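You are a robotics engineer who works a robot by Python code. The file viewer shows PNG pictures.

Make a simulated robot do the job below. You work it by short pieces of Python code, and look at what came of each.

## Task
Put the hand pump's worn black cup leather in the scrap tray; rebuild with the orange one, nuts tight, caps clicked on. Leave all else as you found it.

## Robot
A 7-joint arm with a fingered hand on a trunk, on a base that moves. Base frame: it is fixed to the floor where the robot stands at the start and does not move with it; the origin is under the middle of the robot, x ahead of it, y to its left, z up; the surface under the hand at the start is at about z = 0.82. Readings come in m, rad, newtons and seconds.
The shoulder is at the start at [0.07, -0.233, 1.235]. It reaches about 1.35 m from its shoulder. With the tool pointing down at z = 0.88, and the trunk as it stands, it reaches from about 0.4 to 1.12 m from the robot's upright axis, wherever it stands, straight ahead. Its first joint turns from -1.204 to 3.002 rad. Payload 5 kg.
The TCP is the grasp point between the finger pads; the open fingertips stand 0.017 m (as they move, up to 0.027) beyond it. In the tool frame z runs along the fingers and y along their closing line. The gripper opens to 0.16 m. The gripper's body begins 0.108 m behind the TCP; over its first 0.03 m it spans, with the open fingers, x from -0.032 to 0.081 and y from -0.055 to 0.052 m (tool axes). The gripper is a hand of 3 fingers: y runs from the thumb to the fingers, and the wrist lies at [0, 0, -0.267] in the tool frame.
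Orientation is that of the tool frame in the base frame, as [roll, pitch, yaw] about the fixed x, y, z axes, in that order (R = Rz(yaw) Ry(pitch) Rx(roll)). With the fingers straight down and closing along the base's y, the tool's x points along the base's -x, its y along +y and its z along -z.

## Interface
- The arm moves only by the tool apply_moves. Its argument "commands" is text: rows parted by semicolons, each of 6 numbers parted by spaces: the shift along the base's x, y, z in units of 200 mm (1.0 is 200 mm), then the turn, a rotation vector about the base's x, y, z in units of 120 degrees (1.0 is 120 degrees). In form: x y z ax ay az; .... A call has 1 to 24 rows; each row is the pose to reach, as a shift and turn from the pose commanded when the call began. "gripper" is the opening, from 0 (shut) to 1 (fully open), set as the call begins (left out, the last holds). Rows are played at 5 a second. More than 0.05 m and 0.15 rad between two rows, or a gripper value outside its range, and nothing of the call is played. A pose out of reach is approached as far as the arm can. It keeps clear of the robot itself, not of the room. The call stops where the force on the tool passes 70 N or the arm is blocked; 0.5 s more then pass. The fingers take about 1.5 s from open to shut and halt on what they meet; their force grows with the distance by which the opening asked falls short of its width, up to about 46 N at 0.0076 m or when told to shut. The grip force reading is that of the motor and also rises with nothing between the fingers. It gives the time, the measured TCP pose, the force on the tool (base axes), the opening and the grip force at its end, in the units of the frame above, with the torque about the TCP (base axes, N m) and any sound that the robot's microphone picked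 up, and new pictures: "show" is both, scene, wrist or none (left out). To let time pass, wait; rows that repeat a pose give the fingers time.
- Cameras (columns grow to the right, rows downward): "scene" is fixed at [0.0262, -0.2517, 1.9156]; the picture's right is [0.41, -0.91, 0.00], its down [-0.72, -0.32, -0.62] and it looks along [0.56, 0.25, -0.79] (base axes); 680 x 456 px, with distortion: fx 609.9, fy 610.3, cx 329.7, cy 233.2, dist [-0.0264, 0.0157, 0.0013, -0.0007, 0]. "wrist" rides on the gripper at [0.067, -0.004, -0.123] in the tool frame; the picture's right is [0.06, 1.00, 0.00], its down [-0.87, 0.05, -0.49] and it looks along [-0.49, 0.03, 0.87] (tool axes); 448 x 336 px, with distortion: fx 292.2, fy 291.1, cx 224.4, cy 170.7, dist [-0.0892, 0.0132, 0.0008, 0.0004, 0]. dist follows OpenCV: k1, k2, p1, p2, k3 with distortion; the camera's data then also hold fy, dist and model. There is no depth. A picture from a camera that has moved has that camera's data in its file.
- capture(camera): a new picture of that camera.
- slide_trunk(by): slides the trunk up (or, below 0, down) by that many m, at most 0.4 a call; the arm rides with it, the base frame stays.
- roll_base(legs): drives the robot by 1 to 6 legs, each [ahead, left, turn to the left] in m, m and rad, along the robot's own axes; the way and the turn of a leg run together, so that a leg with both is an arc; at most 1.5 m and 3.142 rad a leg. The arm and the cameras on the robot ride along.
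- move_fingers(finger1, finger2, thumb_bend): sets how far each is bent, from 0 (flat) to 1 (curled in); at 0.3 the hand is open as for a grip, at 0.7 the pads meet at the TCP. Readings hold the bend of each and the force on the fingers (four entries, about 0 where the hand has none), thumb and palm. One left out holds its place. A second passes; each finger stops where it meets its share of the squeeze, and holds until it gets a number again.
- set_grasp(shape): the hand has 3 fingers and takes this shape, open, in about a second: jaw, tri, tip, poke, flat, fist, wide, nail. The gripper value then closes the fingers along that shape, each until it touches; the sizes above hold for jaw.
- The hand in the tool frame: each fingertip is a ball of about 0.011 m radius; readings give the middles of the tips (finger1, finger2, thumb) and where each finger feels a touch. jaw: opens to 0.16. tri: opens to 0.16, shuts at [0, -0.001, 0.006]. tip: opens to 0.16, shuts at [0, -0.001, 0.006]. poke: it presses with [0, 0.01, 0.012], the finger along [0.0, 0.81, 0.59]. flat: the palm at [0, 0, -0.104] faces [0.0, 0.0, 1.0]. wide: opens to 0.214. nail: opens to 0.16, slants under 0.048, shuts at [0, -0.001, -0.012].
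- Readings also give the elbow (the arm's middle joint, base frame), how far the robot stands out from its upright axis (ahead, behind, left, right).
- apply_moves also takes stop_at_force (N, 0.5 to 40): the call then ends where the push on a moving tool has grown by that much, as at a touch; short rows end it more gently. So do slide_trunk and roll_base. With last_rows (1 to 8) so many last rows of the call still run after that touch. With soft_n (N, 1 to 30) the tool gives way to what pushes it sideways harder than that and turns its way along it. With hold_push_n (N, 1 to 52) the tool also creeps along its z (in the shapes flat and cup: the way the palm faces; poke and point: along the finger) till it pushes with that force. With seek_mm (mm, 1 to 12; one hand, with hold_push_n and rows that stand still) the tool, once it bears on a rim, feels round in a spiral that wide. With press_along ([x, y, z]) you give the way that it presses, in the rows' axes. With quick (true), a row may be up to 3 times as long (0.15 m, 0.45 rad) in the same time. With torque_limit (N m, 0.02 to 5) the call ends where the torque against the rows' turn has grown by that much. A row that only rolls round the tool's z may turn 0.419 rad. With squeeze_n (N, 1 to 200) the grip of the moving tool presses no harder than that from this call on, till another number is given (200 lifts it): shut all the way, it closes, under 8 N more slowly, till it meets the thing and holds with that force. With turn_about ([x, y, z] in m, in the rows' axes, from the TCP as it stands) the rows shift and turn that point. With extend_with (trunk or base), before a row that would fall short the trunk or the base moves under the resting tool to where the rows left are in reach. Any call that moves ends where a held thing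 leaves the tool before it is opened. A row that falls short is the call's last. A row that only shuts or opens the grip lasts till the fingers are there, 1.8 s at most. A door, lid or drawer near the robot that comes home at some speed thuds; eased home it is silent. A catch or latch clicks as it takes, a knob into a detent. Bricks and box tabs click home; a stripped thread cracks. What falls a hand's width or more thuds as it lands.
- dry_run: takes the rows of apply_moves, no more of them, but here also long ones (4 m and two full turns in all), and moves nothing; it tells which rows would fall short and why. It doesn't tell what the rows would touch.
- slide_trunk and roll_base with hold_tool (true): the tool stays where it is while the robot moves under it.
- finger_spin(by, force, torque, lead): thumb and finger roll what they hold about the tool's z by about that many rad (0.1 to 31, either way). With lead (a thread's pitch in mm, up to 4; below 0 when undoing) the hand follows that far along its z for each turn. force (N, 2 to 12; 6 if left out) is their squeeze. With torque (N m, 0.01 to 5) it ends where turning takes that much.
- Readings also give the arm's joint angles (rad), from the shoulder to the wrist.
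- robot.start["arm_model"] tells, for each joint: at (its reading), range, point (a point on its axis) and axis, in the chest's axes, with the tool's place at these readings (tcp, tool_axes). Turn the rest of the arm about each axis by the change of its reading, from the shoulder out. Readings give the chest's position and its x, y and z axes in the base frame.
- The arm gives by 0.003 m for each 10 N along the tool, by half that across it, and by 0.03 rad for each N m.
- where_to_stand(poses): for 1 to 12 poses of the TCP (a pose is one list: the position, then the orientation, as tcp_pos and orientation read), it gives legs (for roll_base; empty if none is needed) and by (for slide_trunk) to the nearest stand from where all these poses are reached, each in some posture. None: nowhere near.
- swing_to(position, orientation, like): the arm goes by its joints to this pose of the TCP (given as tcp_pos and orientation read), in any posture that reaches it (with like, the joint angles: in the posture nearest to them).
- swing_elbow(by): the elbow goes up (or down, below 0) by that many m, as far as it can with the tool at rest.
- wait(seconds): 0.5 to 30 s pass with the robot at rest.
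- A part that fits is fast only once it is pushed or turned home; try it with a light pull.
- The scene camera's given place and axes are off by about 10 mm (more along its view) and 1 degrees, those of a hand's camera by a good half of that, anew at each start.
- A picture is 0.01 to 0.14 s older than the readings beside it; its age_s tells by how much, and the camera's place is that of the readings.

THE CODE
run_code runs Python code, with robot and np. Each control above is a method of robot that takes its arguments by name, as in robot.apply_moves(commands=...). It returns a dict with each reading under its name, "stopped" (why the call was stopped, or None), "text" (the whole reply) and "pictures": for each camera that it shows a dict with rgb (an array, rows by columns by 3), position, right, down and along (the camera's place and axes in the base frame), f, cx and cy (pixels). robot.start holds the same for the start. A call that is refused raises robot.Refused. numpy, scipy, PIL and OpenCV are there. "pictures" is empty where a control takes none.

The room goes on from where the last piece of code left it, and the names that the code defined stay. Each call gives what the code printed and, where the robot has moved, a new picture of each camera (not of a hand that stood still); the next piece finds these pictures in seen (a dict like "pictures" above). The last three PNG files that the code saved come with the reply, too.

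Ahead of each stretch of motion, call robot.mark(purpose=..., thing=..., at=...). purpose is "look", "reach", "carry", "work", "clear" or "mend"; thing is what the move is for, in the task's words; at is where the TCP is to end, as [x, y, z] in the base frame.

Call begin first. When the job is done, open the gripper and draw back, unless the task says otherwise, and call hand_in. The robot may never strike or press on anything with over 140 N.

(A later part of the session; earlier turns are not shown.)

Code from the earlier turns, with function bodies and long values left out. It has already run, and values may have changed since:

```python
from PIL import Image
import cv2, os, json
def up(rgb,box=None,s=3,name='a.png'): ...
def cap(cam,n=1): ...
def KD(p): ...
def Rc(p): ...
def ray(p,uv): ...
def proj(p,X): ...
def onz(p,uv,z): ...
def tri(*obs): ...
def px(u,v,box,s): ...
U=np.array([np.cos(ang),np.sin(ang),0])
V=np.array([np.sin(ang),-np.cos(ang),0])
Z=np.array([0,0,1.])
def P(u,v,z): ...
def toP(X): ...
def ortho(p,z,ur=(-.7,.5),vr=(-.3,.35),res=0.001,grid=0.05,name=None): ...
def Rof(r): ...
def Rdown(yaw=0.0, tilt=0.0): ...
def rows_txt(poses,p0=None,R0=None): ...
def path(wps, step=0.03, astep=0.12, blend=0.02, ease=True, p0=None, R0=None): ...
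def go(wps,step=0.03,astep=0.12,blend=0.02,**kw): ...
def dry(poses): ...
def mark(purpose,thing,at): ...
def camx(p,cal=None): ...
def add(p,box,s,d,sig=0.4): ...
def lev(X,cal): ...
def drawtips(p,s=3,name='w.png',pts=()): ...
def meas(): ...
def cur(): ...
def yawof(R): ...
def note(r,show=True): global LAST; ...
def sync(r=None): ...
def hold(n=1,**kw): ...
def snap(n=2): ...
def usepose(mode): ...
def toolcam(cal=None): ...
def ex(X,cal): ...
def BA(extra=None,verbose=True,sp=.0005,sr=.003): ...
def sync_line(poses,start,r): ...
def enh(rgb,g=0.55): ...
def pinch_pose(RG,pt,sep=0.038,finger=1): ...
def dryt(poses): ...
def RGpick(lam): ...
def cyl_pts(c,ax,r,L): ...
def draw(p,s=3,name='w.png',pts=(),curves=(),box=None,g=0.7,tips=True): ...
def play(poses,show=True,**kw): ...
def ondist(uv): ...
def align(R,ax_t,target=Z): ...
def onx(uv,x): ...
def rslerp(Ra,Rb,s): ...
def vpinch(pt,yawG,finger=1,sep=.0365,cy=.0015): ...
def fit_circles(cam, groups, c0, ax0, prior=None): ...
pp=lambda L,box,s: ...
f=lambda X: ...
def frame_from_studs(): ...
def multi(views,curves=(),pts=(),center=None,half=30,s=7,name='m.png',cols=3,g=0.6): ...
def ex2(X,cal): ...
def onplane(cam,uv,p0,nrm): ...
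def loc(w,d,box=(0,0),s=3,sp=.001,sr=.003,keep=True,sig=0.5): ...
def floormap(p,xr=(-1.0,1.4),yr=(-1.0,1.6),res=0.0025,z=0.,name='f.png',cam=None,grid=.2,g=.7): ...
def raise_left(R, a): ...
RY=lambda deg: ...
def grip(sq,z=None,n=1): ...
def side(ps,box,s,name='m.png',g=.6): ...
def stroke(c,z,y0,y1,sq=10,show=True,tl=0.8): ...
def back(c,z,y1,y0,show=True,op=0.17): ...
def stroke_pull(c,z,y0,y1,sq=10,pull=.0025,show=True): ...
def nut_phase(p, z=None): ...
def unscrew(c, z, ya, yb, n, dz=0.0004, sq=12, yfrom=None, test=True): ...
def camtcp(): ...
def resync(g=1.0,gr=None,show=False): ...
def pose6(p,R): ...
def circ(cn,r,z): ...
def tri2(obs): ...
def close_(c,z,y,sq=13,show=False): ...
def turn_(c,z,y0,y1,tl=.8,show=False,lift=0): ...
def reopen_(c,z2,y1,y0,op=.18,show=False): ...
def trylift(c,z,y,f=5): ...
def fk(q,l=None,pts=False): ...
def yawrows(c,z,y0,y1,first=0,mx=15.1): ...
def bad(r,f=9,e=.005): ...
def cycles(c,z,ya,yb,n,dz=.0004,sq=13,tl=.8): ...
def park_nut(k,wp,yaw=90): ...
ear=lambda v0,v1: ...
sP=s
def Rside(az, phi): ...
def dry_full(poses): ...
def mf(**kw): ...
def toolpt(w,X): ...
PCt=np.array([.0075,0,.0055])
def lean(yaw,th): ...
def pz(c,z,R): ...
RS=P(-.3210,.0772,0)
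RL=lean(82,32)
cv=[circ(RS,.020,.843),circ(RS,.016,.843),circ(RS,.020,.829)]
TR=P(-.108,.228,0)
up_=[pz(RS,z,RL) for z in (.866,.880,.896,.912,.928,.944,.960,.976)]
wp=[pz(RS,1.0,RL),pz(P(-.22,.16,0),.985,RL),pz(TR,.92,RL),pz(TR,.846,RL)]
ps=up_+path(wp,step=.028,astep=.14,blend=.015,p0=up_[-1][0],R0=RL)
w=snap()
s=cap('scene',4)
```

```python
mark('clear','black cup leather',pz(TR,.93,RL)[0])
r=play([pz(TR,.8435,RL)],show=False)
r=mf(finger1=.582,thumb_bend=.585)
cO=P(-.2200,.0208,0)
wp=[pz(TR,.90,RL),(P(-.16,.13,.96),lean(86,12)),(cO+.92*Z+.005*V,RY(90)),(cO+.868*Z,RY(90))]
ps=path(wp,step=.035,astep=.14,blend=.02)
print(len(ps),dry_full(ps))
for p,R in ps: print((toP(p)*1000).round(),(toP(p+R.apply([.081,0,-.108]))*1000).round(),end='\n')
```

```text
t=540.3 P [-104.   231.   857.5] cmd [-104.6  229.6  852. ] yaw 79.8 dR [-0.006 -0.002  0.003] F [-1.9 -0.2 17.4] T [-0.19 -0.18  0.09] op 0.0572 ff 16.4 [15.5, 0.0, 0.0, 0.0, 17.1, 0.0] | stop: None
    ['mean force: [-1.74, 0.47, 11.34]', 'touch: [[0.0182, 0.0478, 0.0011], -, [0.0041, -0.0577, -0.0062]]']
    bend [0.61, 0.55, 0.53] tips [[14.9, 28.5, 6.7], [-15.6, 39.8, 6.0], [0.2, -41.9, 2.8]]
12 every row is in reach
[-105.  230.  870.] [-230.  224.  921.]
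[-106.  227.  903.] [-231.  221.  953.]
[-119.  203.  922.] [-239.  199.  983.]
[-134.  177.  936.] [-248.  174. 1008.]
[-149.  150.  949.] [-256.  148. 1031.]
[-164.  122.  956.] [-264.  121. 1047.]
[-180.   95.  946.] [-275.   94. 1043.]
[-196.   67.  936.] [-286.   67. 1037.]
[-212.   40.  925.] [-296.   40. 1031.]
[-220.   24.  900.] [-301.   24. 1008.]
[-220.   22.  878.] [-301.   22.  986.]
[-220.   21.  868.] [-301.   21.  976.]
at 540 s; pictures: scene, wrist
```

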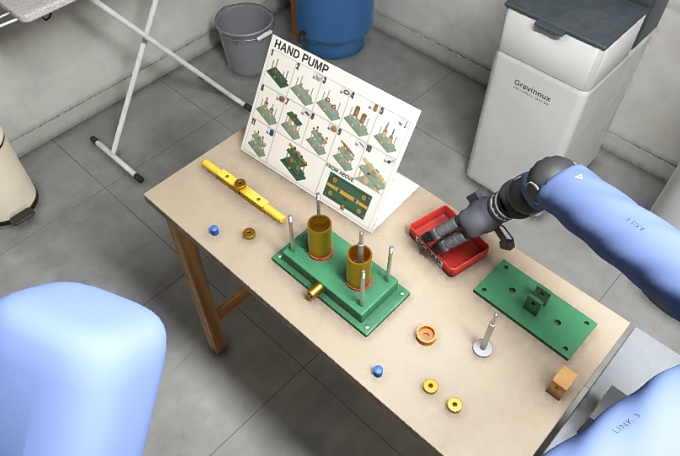

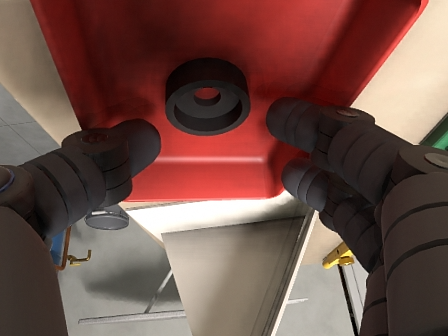

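```python
mark('mend','scrap tray',pz(TR,.90,RL)[0])
r=play([pz(TR,z,RL) for z in (.853,.864,.878,.893)],gripper=.25)
s=cap('scene',6); sT=s
a=enh(sP['rgb'],.8)[195:295,390:500]; b=enh(s['rgb'],.8)[195:295,390:500]
up(np.hstack([a,b]),None,6,'s.png')
```

```text
t=541.6 P [-105.1  230.1  901. ] cmd [-104.6  229.6  901.5] yaw 79.3 dR [-0.001  0.002 -0.002] F [-0.  -0.3 -0.9] T [ 0.04 -0.04  0.01] op 0.0391 ff 0.0 [0.0, 0.1, 0.0, 0.0, 0.0, 0.0] | stop: None
    ["joints allow a turn about the tool's z of: [3.316, -3.142]"]
at 542 s; pictures: scene, wrist, s.png
```

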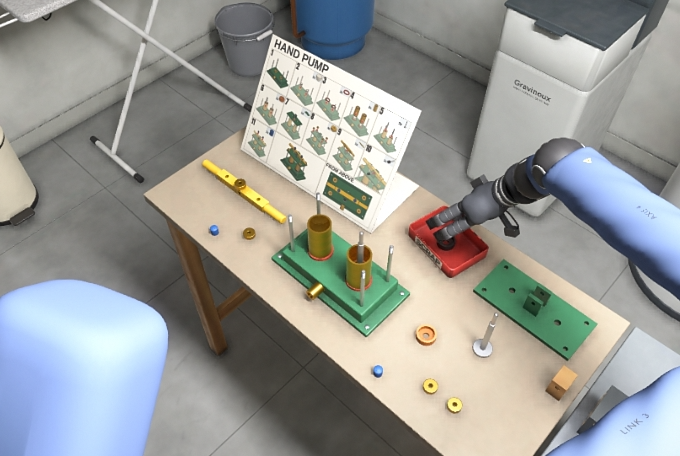

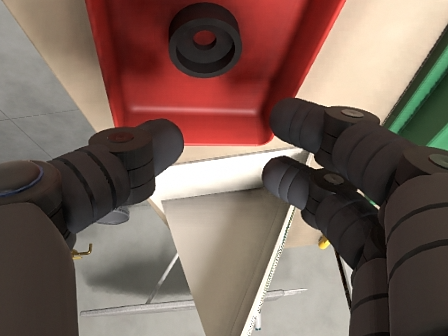

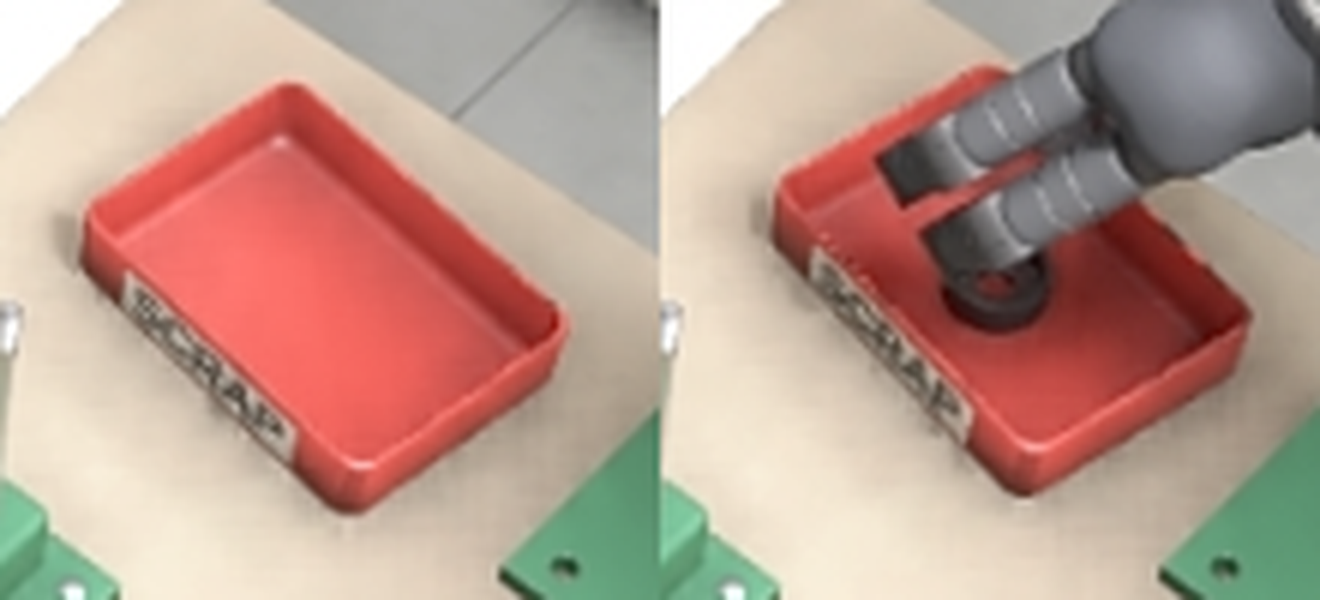

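```python
cOg=cO+.0015*V
wp=[(P(-.16,.13,.96),lean(86,12)),(cOg+.92*Z+.005*V,RY(90)),(cOg+.866*Z,RY(90))]
ps=path(wp,step=.035,astep=.14,blend=.02)
print(len(ps),dry_full(ps))
mark('reach','orange cup leather',cOg+.839*Z)
r=play(ps,gripper=.34)
w=snap(); w['tcp'],w['R']=w['cmd']; wO=w
cv=[circ(cO,.0205,.834),circ(cO,.0165,.834),circ(cO,.0205,.820),circ(cO,.007,.824)]
draw(w,6,'w.png',[],cv,(140,60,320,200),g=.8)
```

```text
11 every row is in reach
t=544.3 P [-220.6   22.1  864.1] cmd [-220.    22.3  866. ] yaw 89.9 dR [ 0.001  0.002 -0.001] F [-0.5 -0.4  0. ] T [ 0.01 -0.    0.  ] op 0.0542 ff 0.0 [0.0, 0.0, 0.0, 0.0, 0.0, 0.0] | stop: None
    ["joints allow a turn about the tool's z of: [2.793, -3.142]"]
   cam-tcp [-219.4   22.9  864.9]
at 544 s; pictures: scene, wrist, w.png
```

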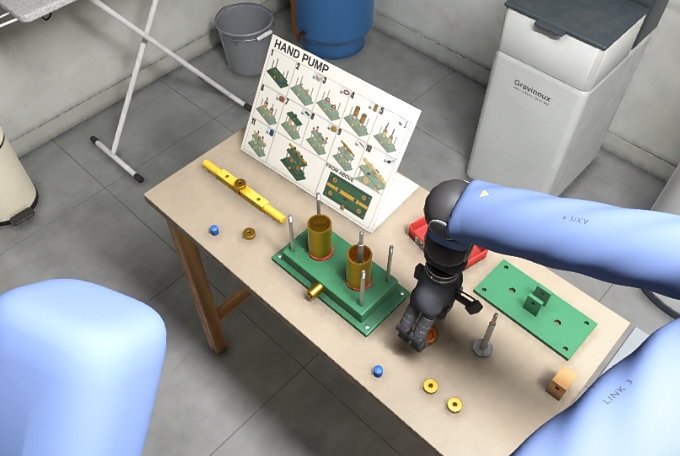

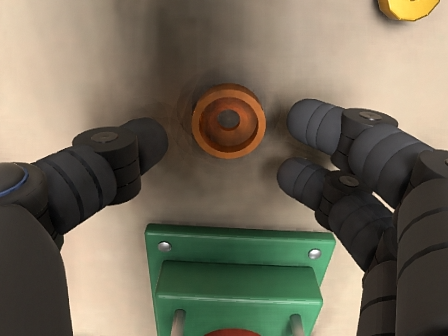

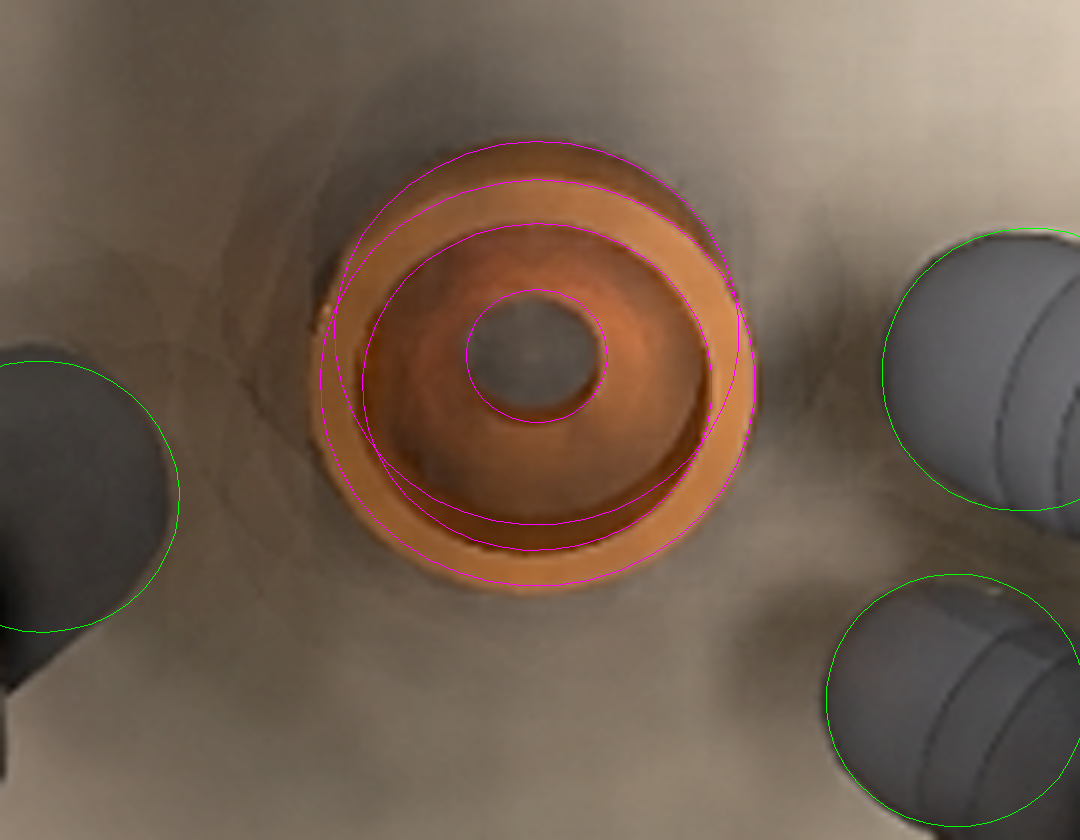

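```python
cOg=cO+.0018*V
r=play([(cOg+z*Z,RY(90)) for z in (.858,.849,.8445)],show=False)
r=play([(cOg+z*Z,RY(90)) for z in (.8425,.841,.8395,.838,.8365)],stop_at_force=1.5)
r=mf(finger1=.622,finger2=.622,thumb_bend=.620)
w=snap(); w['tcp'],w['R']=w['cmd']; wO1=w
cv=[circ(cO,.0205,.834),circ(cO,.0165,.834),circ(cO,.0205,.820),circ(cO,.0067,.824)]
draw(w,6,'w.png',[],cv,(140,70,320,210),g=.8)
```

```text
t=546.9 P [-219.7   23.7  838.4] cmd [-220.    22.6  838.4] yaw 89.9 dR [ 0.001  0.004 -0.001] F [-0.8  0.3  0.5] T [ 0.03 -0.01  0.01] op 0.0545 ff 0.0 [0.0, 0.7, 0.1, 0.1, 0.5, 0.0] | stop: stopped in row 5: the force on the tool changed by as much as was asked; the commanded pose now lies on the row's line, as far along as the tool got
    ['touch: [-, [-0.0134, 0.0367, 0.0186], [0.0055, -0.0438, 0.0187]]', "joints allow a turn about the tool's z of: [2.793, -3.142]", "stopped in row 5: the force on the tool changed by as much as was asked; the commanded pose now lies on the row's line, as far along as the tool got"]
t=548.2 P [-220.2   23.3  838.3] cmd [-220.    22.6  838.4] yaw 89.9 dR [ 0.002  0.004 -0.001] F [ 0.6 -0.7  1.3] T [ 0.02  0.02 -0.01] op 0.041 ff 4.6 [4.0, 0.9, 0.1, 0.0, 4.0, 0.0] | stop: None
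    ['mean force: [-0.27, 0.26, 2.77]', 'touch: [[0.0114, 0.0106, 0.0051], [-0.0134, 0.0191, 0.0194], [-0.0006, -0.0266, 0.0022]]']
    bend [0.67, 0.65, 0.56] tips [[14.6, 18.5, 4.1], [-15.5, 20.6, 5.6], [0.6, -36.3, 2.0]]
   cam-tcp [-219.    23.9  839.1]
at 548 s; pictures: scene, wrist, w.png
```

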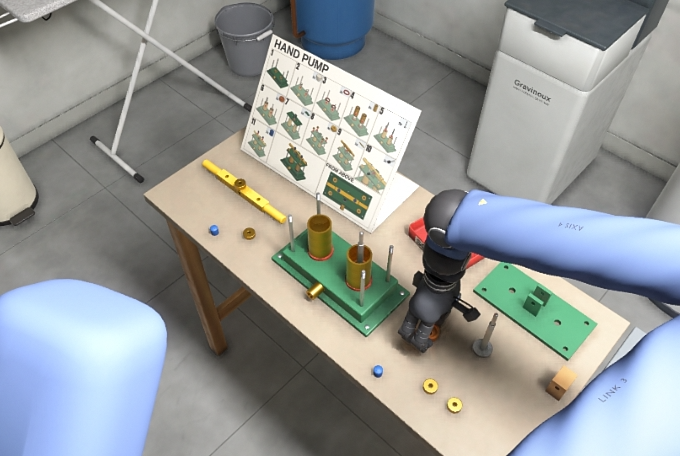

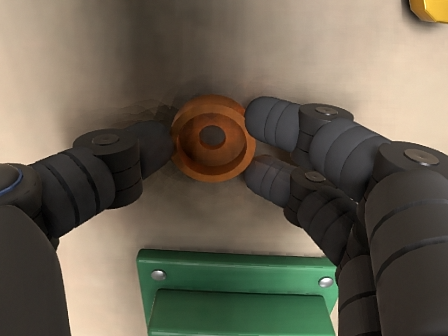

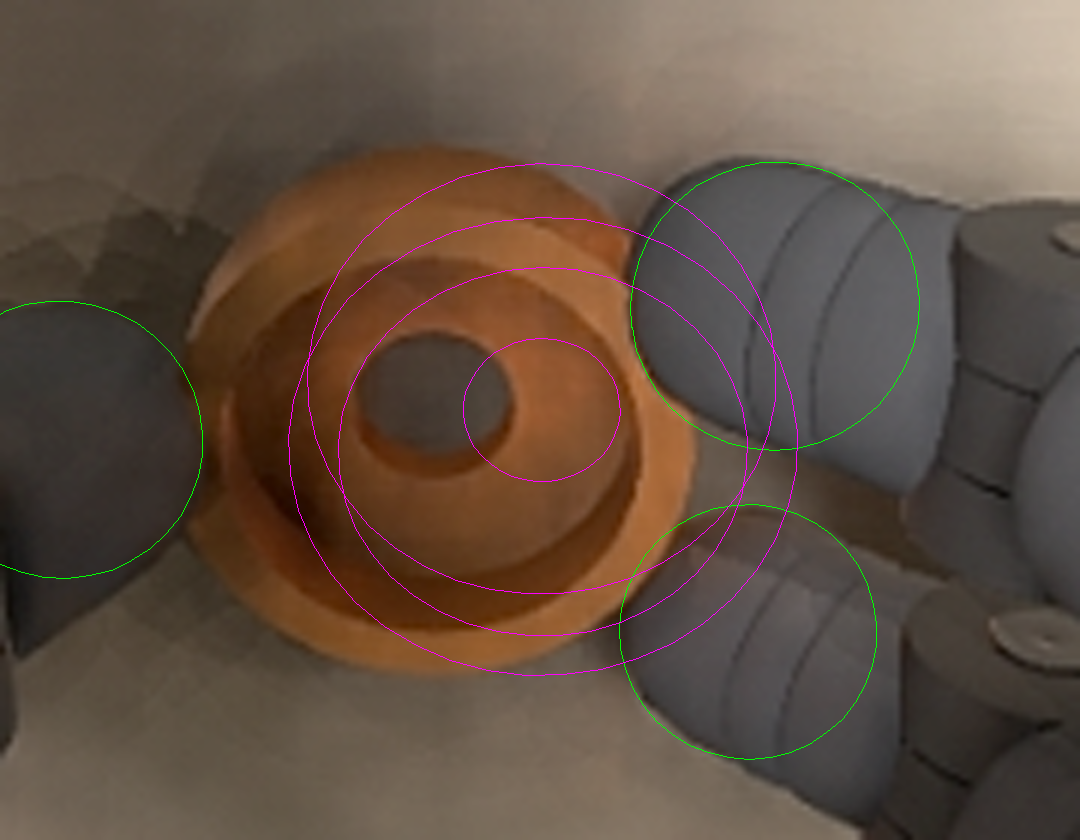

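```python
r=play([(cOg+.8398*Z,RY(90))]*2)
print(r['bend'],r['fingertips'])
w=snap(); w['tcp'],w['R']=w['cmd']; wO1=w
draw(w,6,'w.png',[],cv,(140,70,320,210),g=.8)
```

```text
t=549.0 P [-220.7   23.2  839.7] cmd [-220.    22.6  839.8] yaw 89.9 dR [ 0.001  0.002 -0.001] F [-0.3  0.6 -0.8] T [ 0.01 -0.03 -0.02] op 0.0446 ff 2.1 [0.2, 1.8, 0.1, 0.0, 2.1, 0.1] | stop: None
    ['touch: [-, [-0.0099, 0.0139, 0.007], [-0.0006, -0.0201, 0.0049]]', "joints allow a turn about the tool's z of: [2.793, -3.142]"]
[0.62, 0.64, 0.6] [[0.0143, 0.0268, 0.0049], [-0.0147, 0.0217, 0.0058], [-0.0003, -0.0307, 0.0035]]
   cam-tcp [-220.    23.8  840.3]
at 549 s; pictures: scene, wrist, w.png
```

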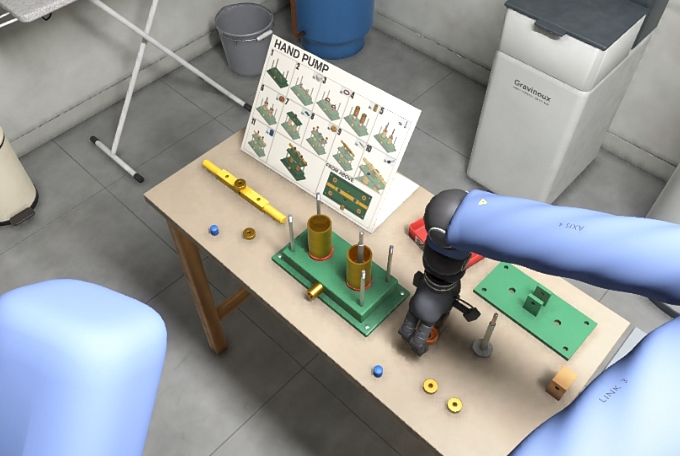

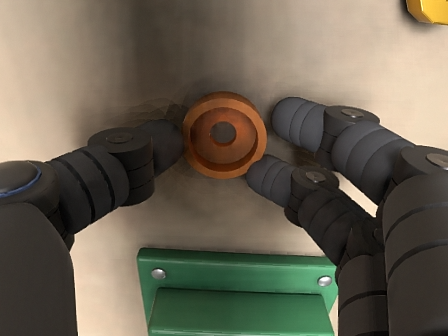

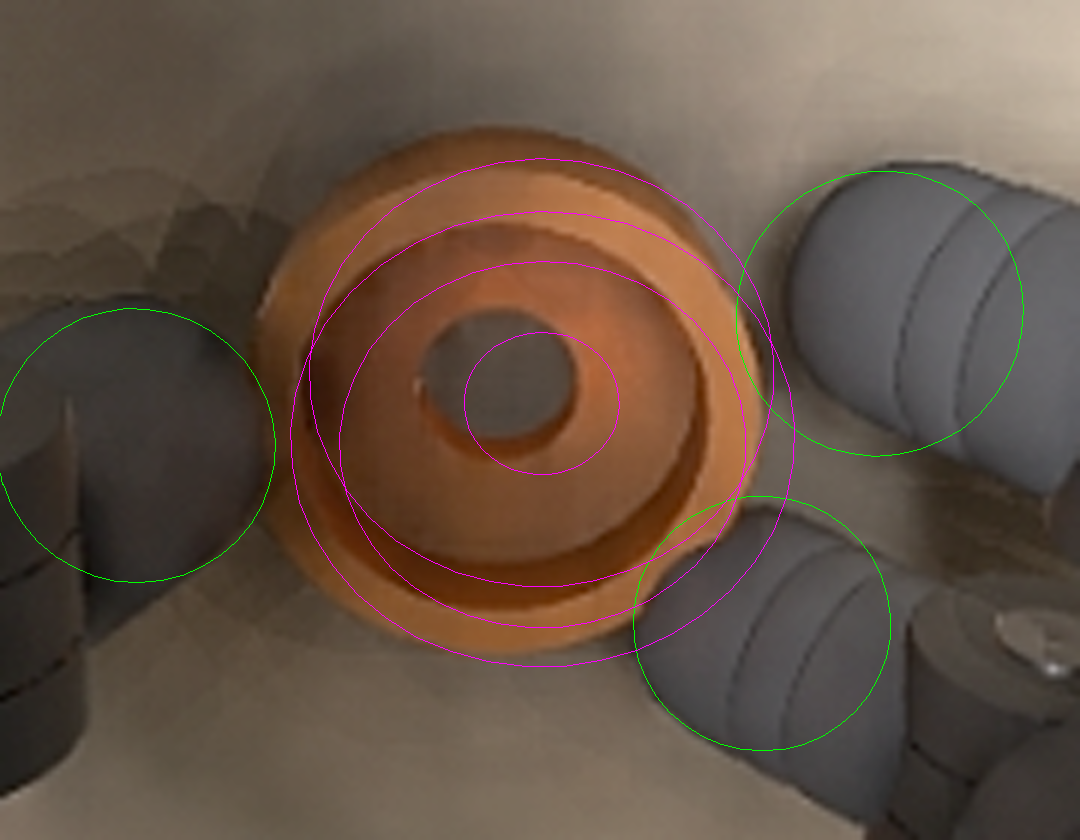

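```python
mark('mend','orange cup leather',cOg+.839*Z)
r=play([(cOg+.8394*Z+.002*V-.001*U,RY(90))],gripper=.33)
w=snap(); w['tcp'],w['R']=w['cmd']; wO1=w
draw(w,6,'a.png',[],cv,(140,70,320,210),g=.8)
r=hold(1,gripper=0.0,squeeze_n=6)
print(r['bend'],r['fingertips'])
w=snap(); w['tcp'],w['R']=w['cmd']; wO2=w
draw(w,6,'w.png',[],cv,(140,70,320,210),g=.8)
```

```text
t=549.6 P [-220.9   25.   840. ] cmd [-221.    24.6  839.4] yaw 89.9 dR [ 0.001  0.002 -0.001] F [-0.6 -0.3 -0.5] T [ 0.02  0.   -0.02] op 0.0375 ff 0.0 [0.0, 0.0, 0.0, 0.0, 0.0, 0.0] | stop: None
    ["joints allow a turn about the tool's z of: [2.793, -3.142]"]
   cam-tcp [-218.6   25.7  840.1]
t=551.2 P [-220.9   25.   840.2] cmd [-221.    24.6  839.4] yaw 89.9 dR [ 0.001  0.002 -0.001] F [-0.6 -0.8  0.6] T [-0.01 -0.01  0.  ] op 0.0325 ff 3.6 [1.4, 0.6, 0.1, 0.1, 2.0, 0.1] | stop: None
    ['mean force: [0.19, 0.06, 0.01]', 'touch: [[0.0096, 0.0188, 0.0072], [-0.0099, 0.0142, 0.0069], [0.0, -0.0198, 0.0057]]', "joints allow a turn about the tool's z of: [2.793, -3.142]"]
[0.62, 0.64, 0.61] [[0.0145, 0.0266, 0.0066], [-0.0144, 0.023, 0.0058], [0.0001, -0.0299, 0.0043]]
   cam-tcp [-218.6   25.7  840.2]
at 551 s; pictures: scene, wrist, a.png, w.png
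```

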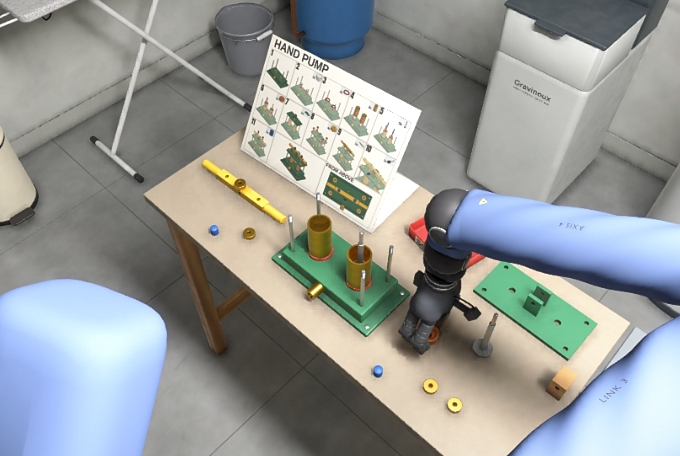

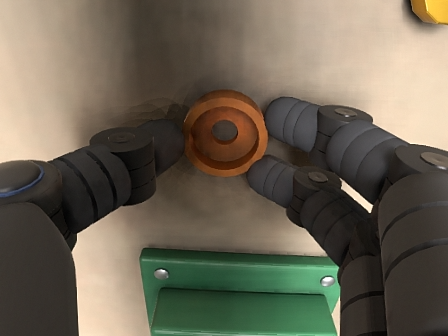

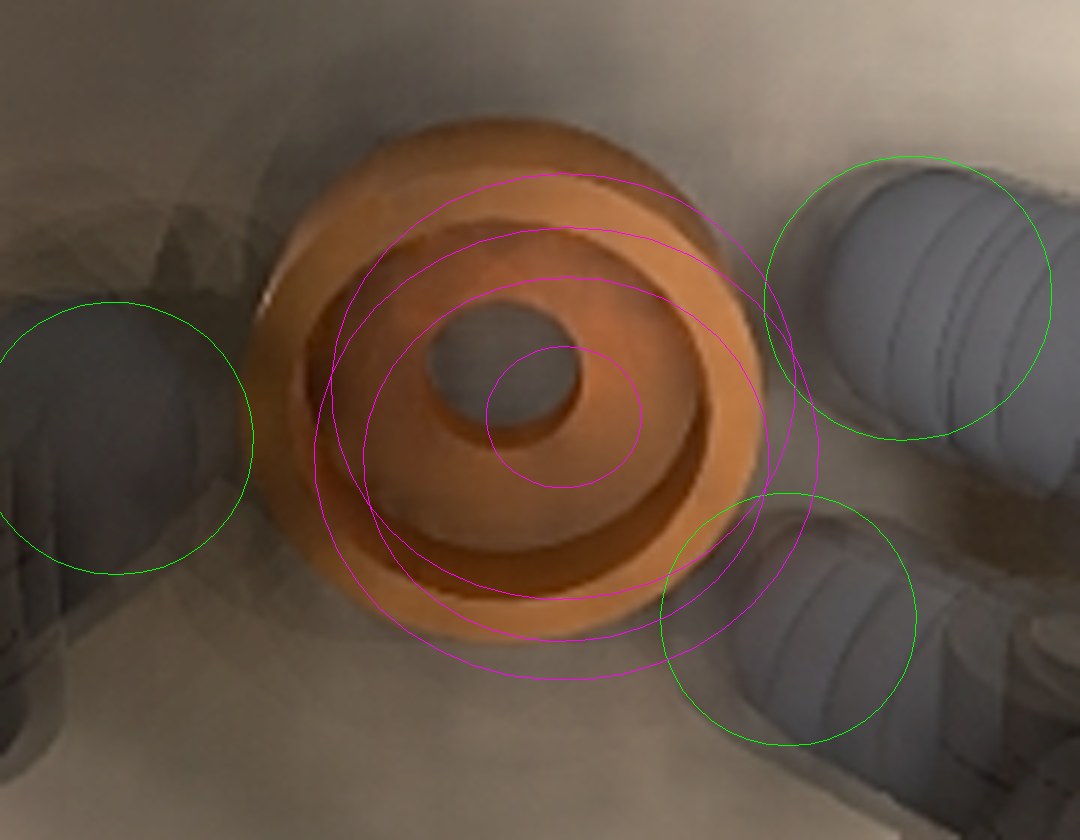

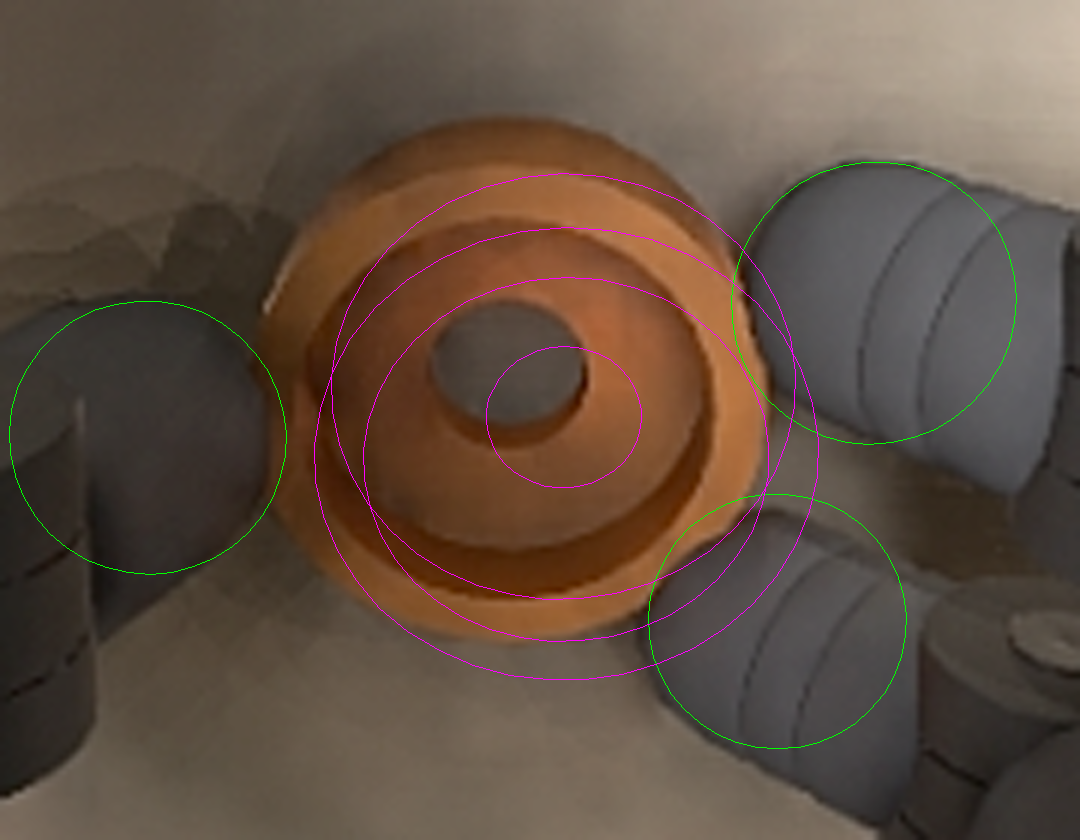

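```python
cg=cOg+.002*V-.001*U
r=play([(cg+.8378*Z,RY(90))]*2)
print(r['bend'],r['fingertips'])
w=snap(); w['tcp'],w['R']=w['cmd']; wO2=w
mark('carry','orange cup leather',RS+.862*Z)
r=play([(cg+z*Z,RY(90)) for z in (.841,.848,.856)])
print(r['bend'],r['fingertips'])
w=snap(); w['tcp'],w['R']=w['cmd']; wO3=w
tl=[]
for v in (wO2,wO3):
    draw(v,5,'_t.png',[],[],(160,70,290,200),g=.8,tips=False); tl.append(np.array(Image.open('_t.png')))
os.remove('_t.png'); Image.fromarray(np.hstack(tl)).save('m.png')
```

```text
t=552.0 P [-219.8   25.6  838.8] cmd [-221.    24.6  837.8] yaw 89.9 dR [ 0.001  0.002 -0.001] F [ 0.3 -0.   3.9] T [ 0.06 -0.02  0.06] op 0.0319 ff 5.8 [4.0, 1.9, 0.0, 0.0, 4.7, 0.0] | stop: None
    ['touch: [[0.0103, 0.0209, 0.0096], [-0.0098, 0.0147, 0.0062], [-0.0005, -0.0195, 0.0053]]', "joints allow a turn about the tool's z of: [2.793, -3.142]"]
[0.62, 0.64, 0.61] [[0.0149, 0.0267, 0.0056], [-0.0144, 0.023, 0.0058], [-0.0002, -0.0298, 0.0054]]
   cam-tcp [-220.2   25.2  839.2]
t=553.2 P [-220.4   24.8  855.8] cmd [-221.    24.6  856. ] yaw 89.9 dR [ 0.001  0.002 -0.001] F [-0.3 -0.5  0.1] T [-0.   -0.01 -0.02] op 0.0317 ff 5.8 [2.8, 1.8, 0.1, 0.0, 4.3, 0.1] | stop: None
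    ['touch: [[0.0104, 0.0191, 0.0067], [-0.0099, 0.0154, 0.0063], [-0.0004, -0.019, 0.0054]]', "joints allow a turn about the tool's z of: [2.793, -3.142]"]
[0.62, 0.64, 0.61] [[0.015, 0.0268, 0.0066], [-0.0144, 0.023, 0.0058], [-0.0002, -0.0298, 0.0054]]
   cam-tcp [-220.3   25.8  856.3]
at 553 s; pictures: scene, wrist, m.png
```

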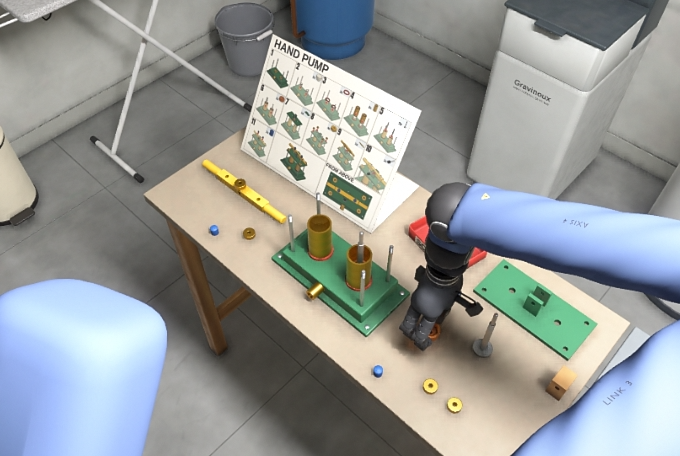

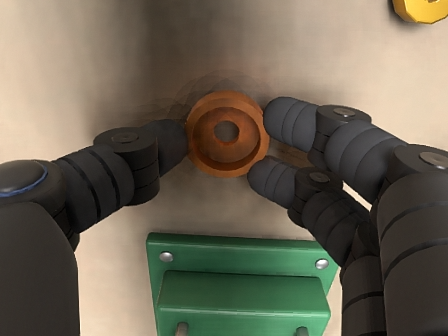

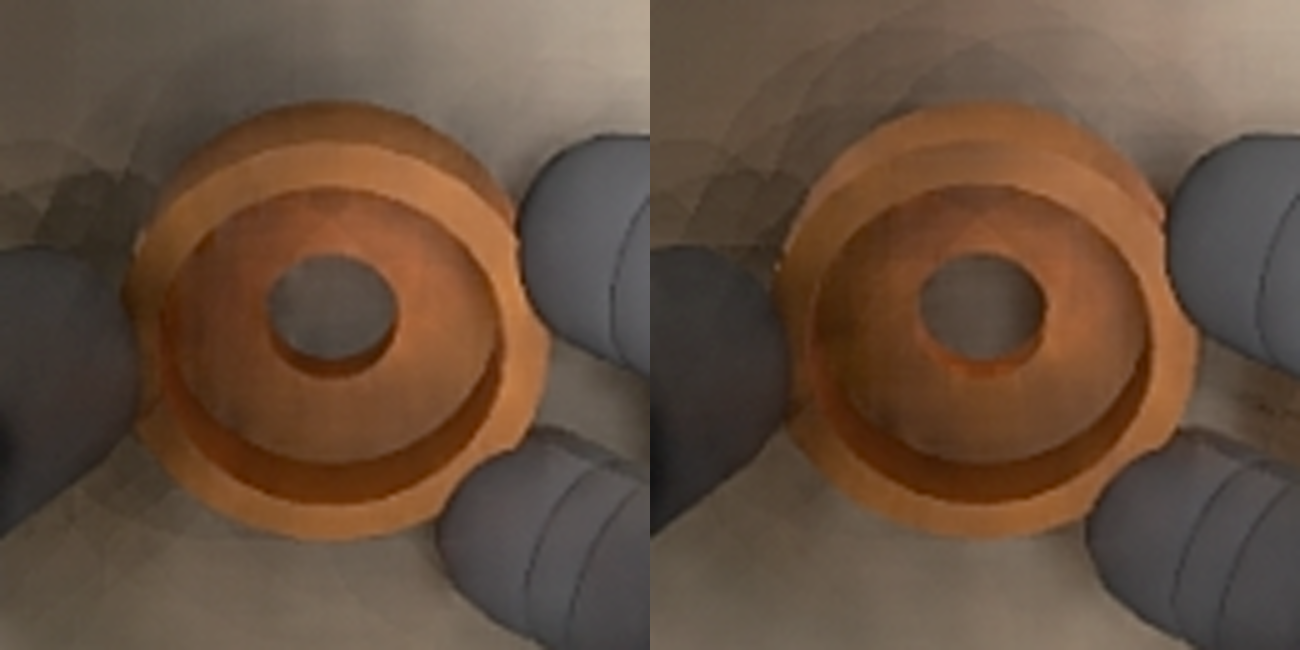

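```python
def intool(w,uv,zt):
    o,d=ray(camx(w),uv); o=w['R'].inv().apply(o-w['tcp']); d=w['R'].inv().apply(d); return o+d*(zt-o[2])/d[2]
def fitc(Q):
    Q=np.array(Q); A=np.c_[2*Q[:,:2],np.ones(len(Q))]; s_=np.linalg.lstsq(A,(Q[:,:2]**2).sum(1),rcond=None)[0]; return s_[:2],np.sqrt(s_[2]+s_[:2]@s_[:2])
b=(160,70)
cc,rr=fitc([intool(wO3,px(*q,b,5),.0048) for q in ((162,340),(503,340),(333,186),(333,504))]); print(cc*1000,rr*1000)
ch,rh=fitc([intool(wO3,px(*q,b,5),.0148) for q in ((268,313),(399,313),(333,254),(333,378))]); print(ch*1000,rh*1000)
sT2=cap('scene',6)
print(toP(onz(camx(sT),px(531,673,(390,180),5),.9585))*1000,toP(onz(camx(sT),px(464,838,(390,180),5),.829))*1000)
CUPT=np.r_[(cc+ch)/2,0]
RS2=P(-.3215,.0765,0)
cH=RS2-RY(90).apply(CUPT)
wp=[(cg+.975*Z,RY(90)),(cH+1.0*Z+.02*U-.01*V,RY(90)),(cH+.986*Z,RY(90))]
ps=path(wp,step=.03,astep=.14,blend=.012)
print(np.round([toP(p)*1000 for p,_ in ps],0).tolist())
r=play(ps)
w=snap(); w['tcp'],w['R']=w['cmd']; wO4=w
cv=[circ(RS2,.0195,.829),circ(RS2,.006,.829),circ(RS2,.006,.924),circ(RS2,.004,.956)]
draw(w,7,'w.png',[RS2+.9585*Z],cv,(150,20,300,190),g=.8,tips=False)
```

```text
[ 2.9356 -0.2779] 16.553602918299546
[ 2.4898 -0.1727] 6.781938360293198
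[-321.2209   75.6207  958.5   ] [-320.7368   76.8505  829.    ]
[[-221.0, 25.0, 871.0], [-221.0, 25.0, 898.0], [-221.0, 25.0, 926.0], [-221.0, 25.0, 953.0], [-228.0, 29.0, 977.0], [-252.0, 41.0, 985.0], [-275.0, 53.0, 992.0], [-298.0, 66.0, 998.0], [-313.0, 73.0, 990.0], [-319.0, 76.0, 986.0]]
t=555.7 P [-319.2   76.8  985.2] cmd [-318.8   76.3  986. ] yaw 89.9 dR [-0.002 -0.    -0.001] F [-0.  -0.4 -0.5] T [-0.   -0.01 -0.03] op 0.0316 ff 6.1 [2.8, 1.7, 0.1, 0.1, 4.4, 0.0] | stop: None
    ['touch: [[0.0094, 0.0197, 0.007], [-0.0097, 0.015, 0.0063], [-0.0001, -0.0202, 0.006]]', "joints allow a turn about the tool's z of: [2.967, -2.967]"]
   cam-tcp [-318.4   77.7  986.9]
at 556 s; pictures: scene, wrist, w.png
```

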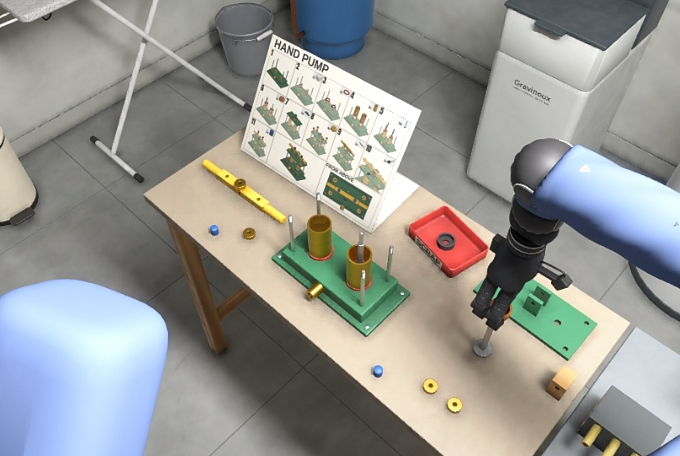

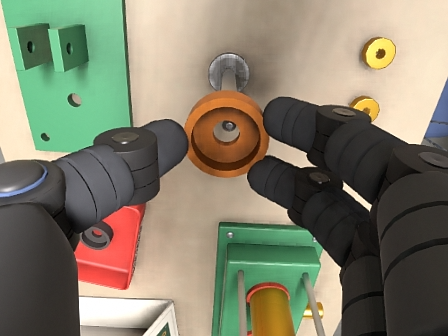

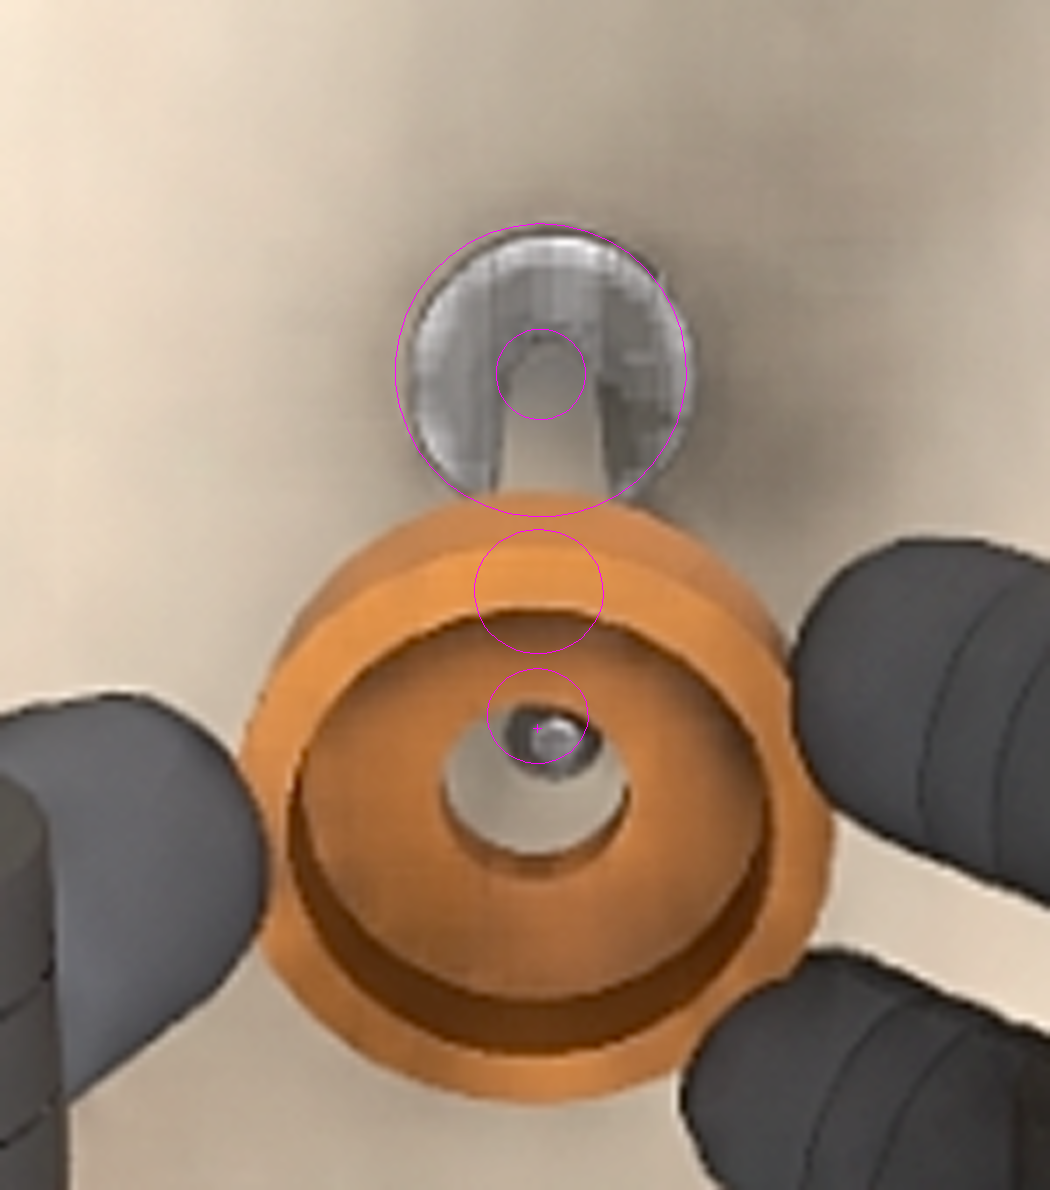

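```python
RS2=RS2-.0012*V+.0007*U
cH=RS2-RY(90).apply(CUPT)
r=play([(cH+z*Z,RY(90)) for z in (.982,.973,.962,.952,.947)])
w=snap(); w['tcp'],w['R']=w['cmd']; wO5=w
cv=[circ(RS2,.0195,.829),circ(RS2,.006,.829),circ(RS2,.006,.924),circ(RS2,.004,.956)]
draw(w,7,'w.png',[RS2+.9585*Z],cv,(150,30,300,200),g=.8,tips=False)
```

```text
t=557.2 P [-316.6   74.6  946.5] cmd [-318.1   75.1  947. ] yaw 89.9 dR [-0.004 -0.001 -0.002] F [-0.7  0.5 -0.5] T [0.02 0.05 0.03] op 0.0318 ff 6.1 [3.2, 2.1, 0.0, 0.0, 5.3, 0.1] | stop: None
    ['touch: [[0.0095, 0.0196, 0.0063], [-0.0101, 0.0146, 0.0054], [-0.0004, -0.019, 0.0055]]', "joints allow a turn about the tool's z of: [2.967, -2.967]"]
   cam-tcp [-316.4   76.   947.3]
at 557 s; pictures: scene, wrist, w.png
```

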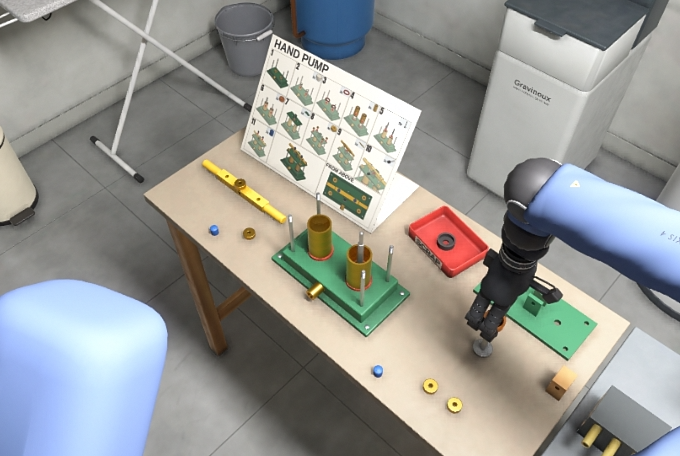

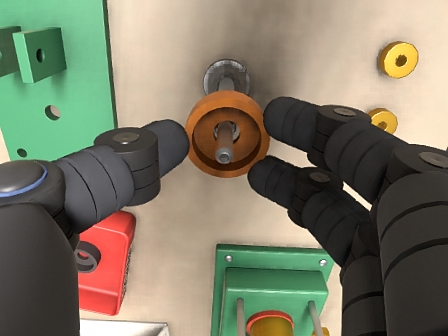

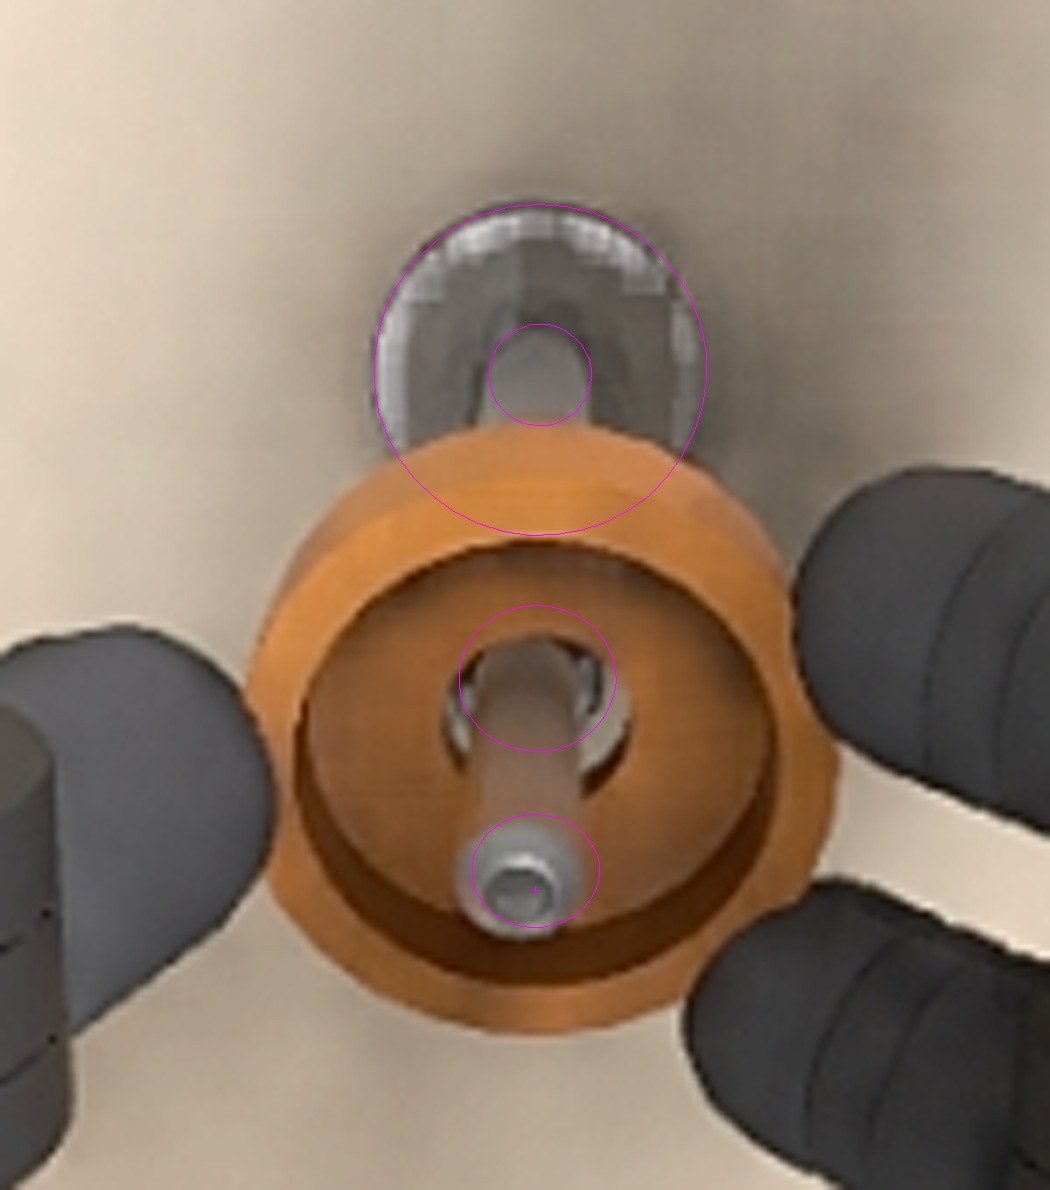

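```python
cH=cH+.0007*V-.0002*U
r=play([(cH+z*Z,RY(90)) for z in (.9455,.9435,.9415,.9395,.9365,.933)],stop_at_force=1.8)
w=snap(); w['tcp'],w['R']=w['cmd']; wO6=w
draw(w,7,'w.png',[RS2+.9585*Z],cv,(150,30,300,200),g=.8,tips=False)
```

```text
t=558.8 P [-317.4   75.7  931.8] cmd [-318.3   75.8  933. ] yaw 89.9 dR [-0.004 -0.001 -0.002] F [-0.  -0.1  0.2] T [ 0.03 -0.03  0.01] op 0.0318 ff 5.6 [3.1, 2.4, 0.0, 0.0, 5.3, 0.1] | stop: None
    ['touch: [[0.0106, 0.0202, 0.0069], [-0.0101, 0.015, 0.0064], [0.0001, -0.019, 0.0048]]', "joints allow a turn about the tool's z of: [2.967, -2.967]"]
   cam-tcp [-316.9   77.4  934.7]
at 559 s; pictures: scene, wrist, w.png
```

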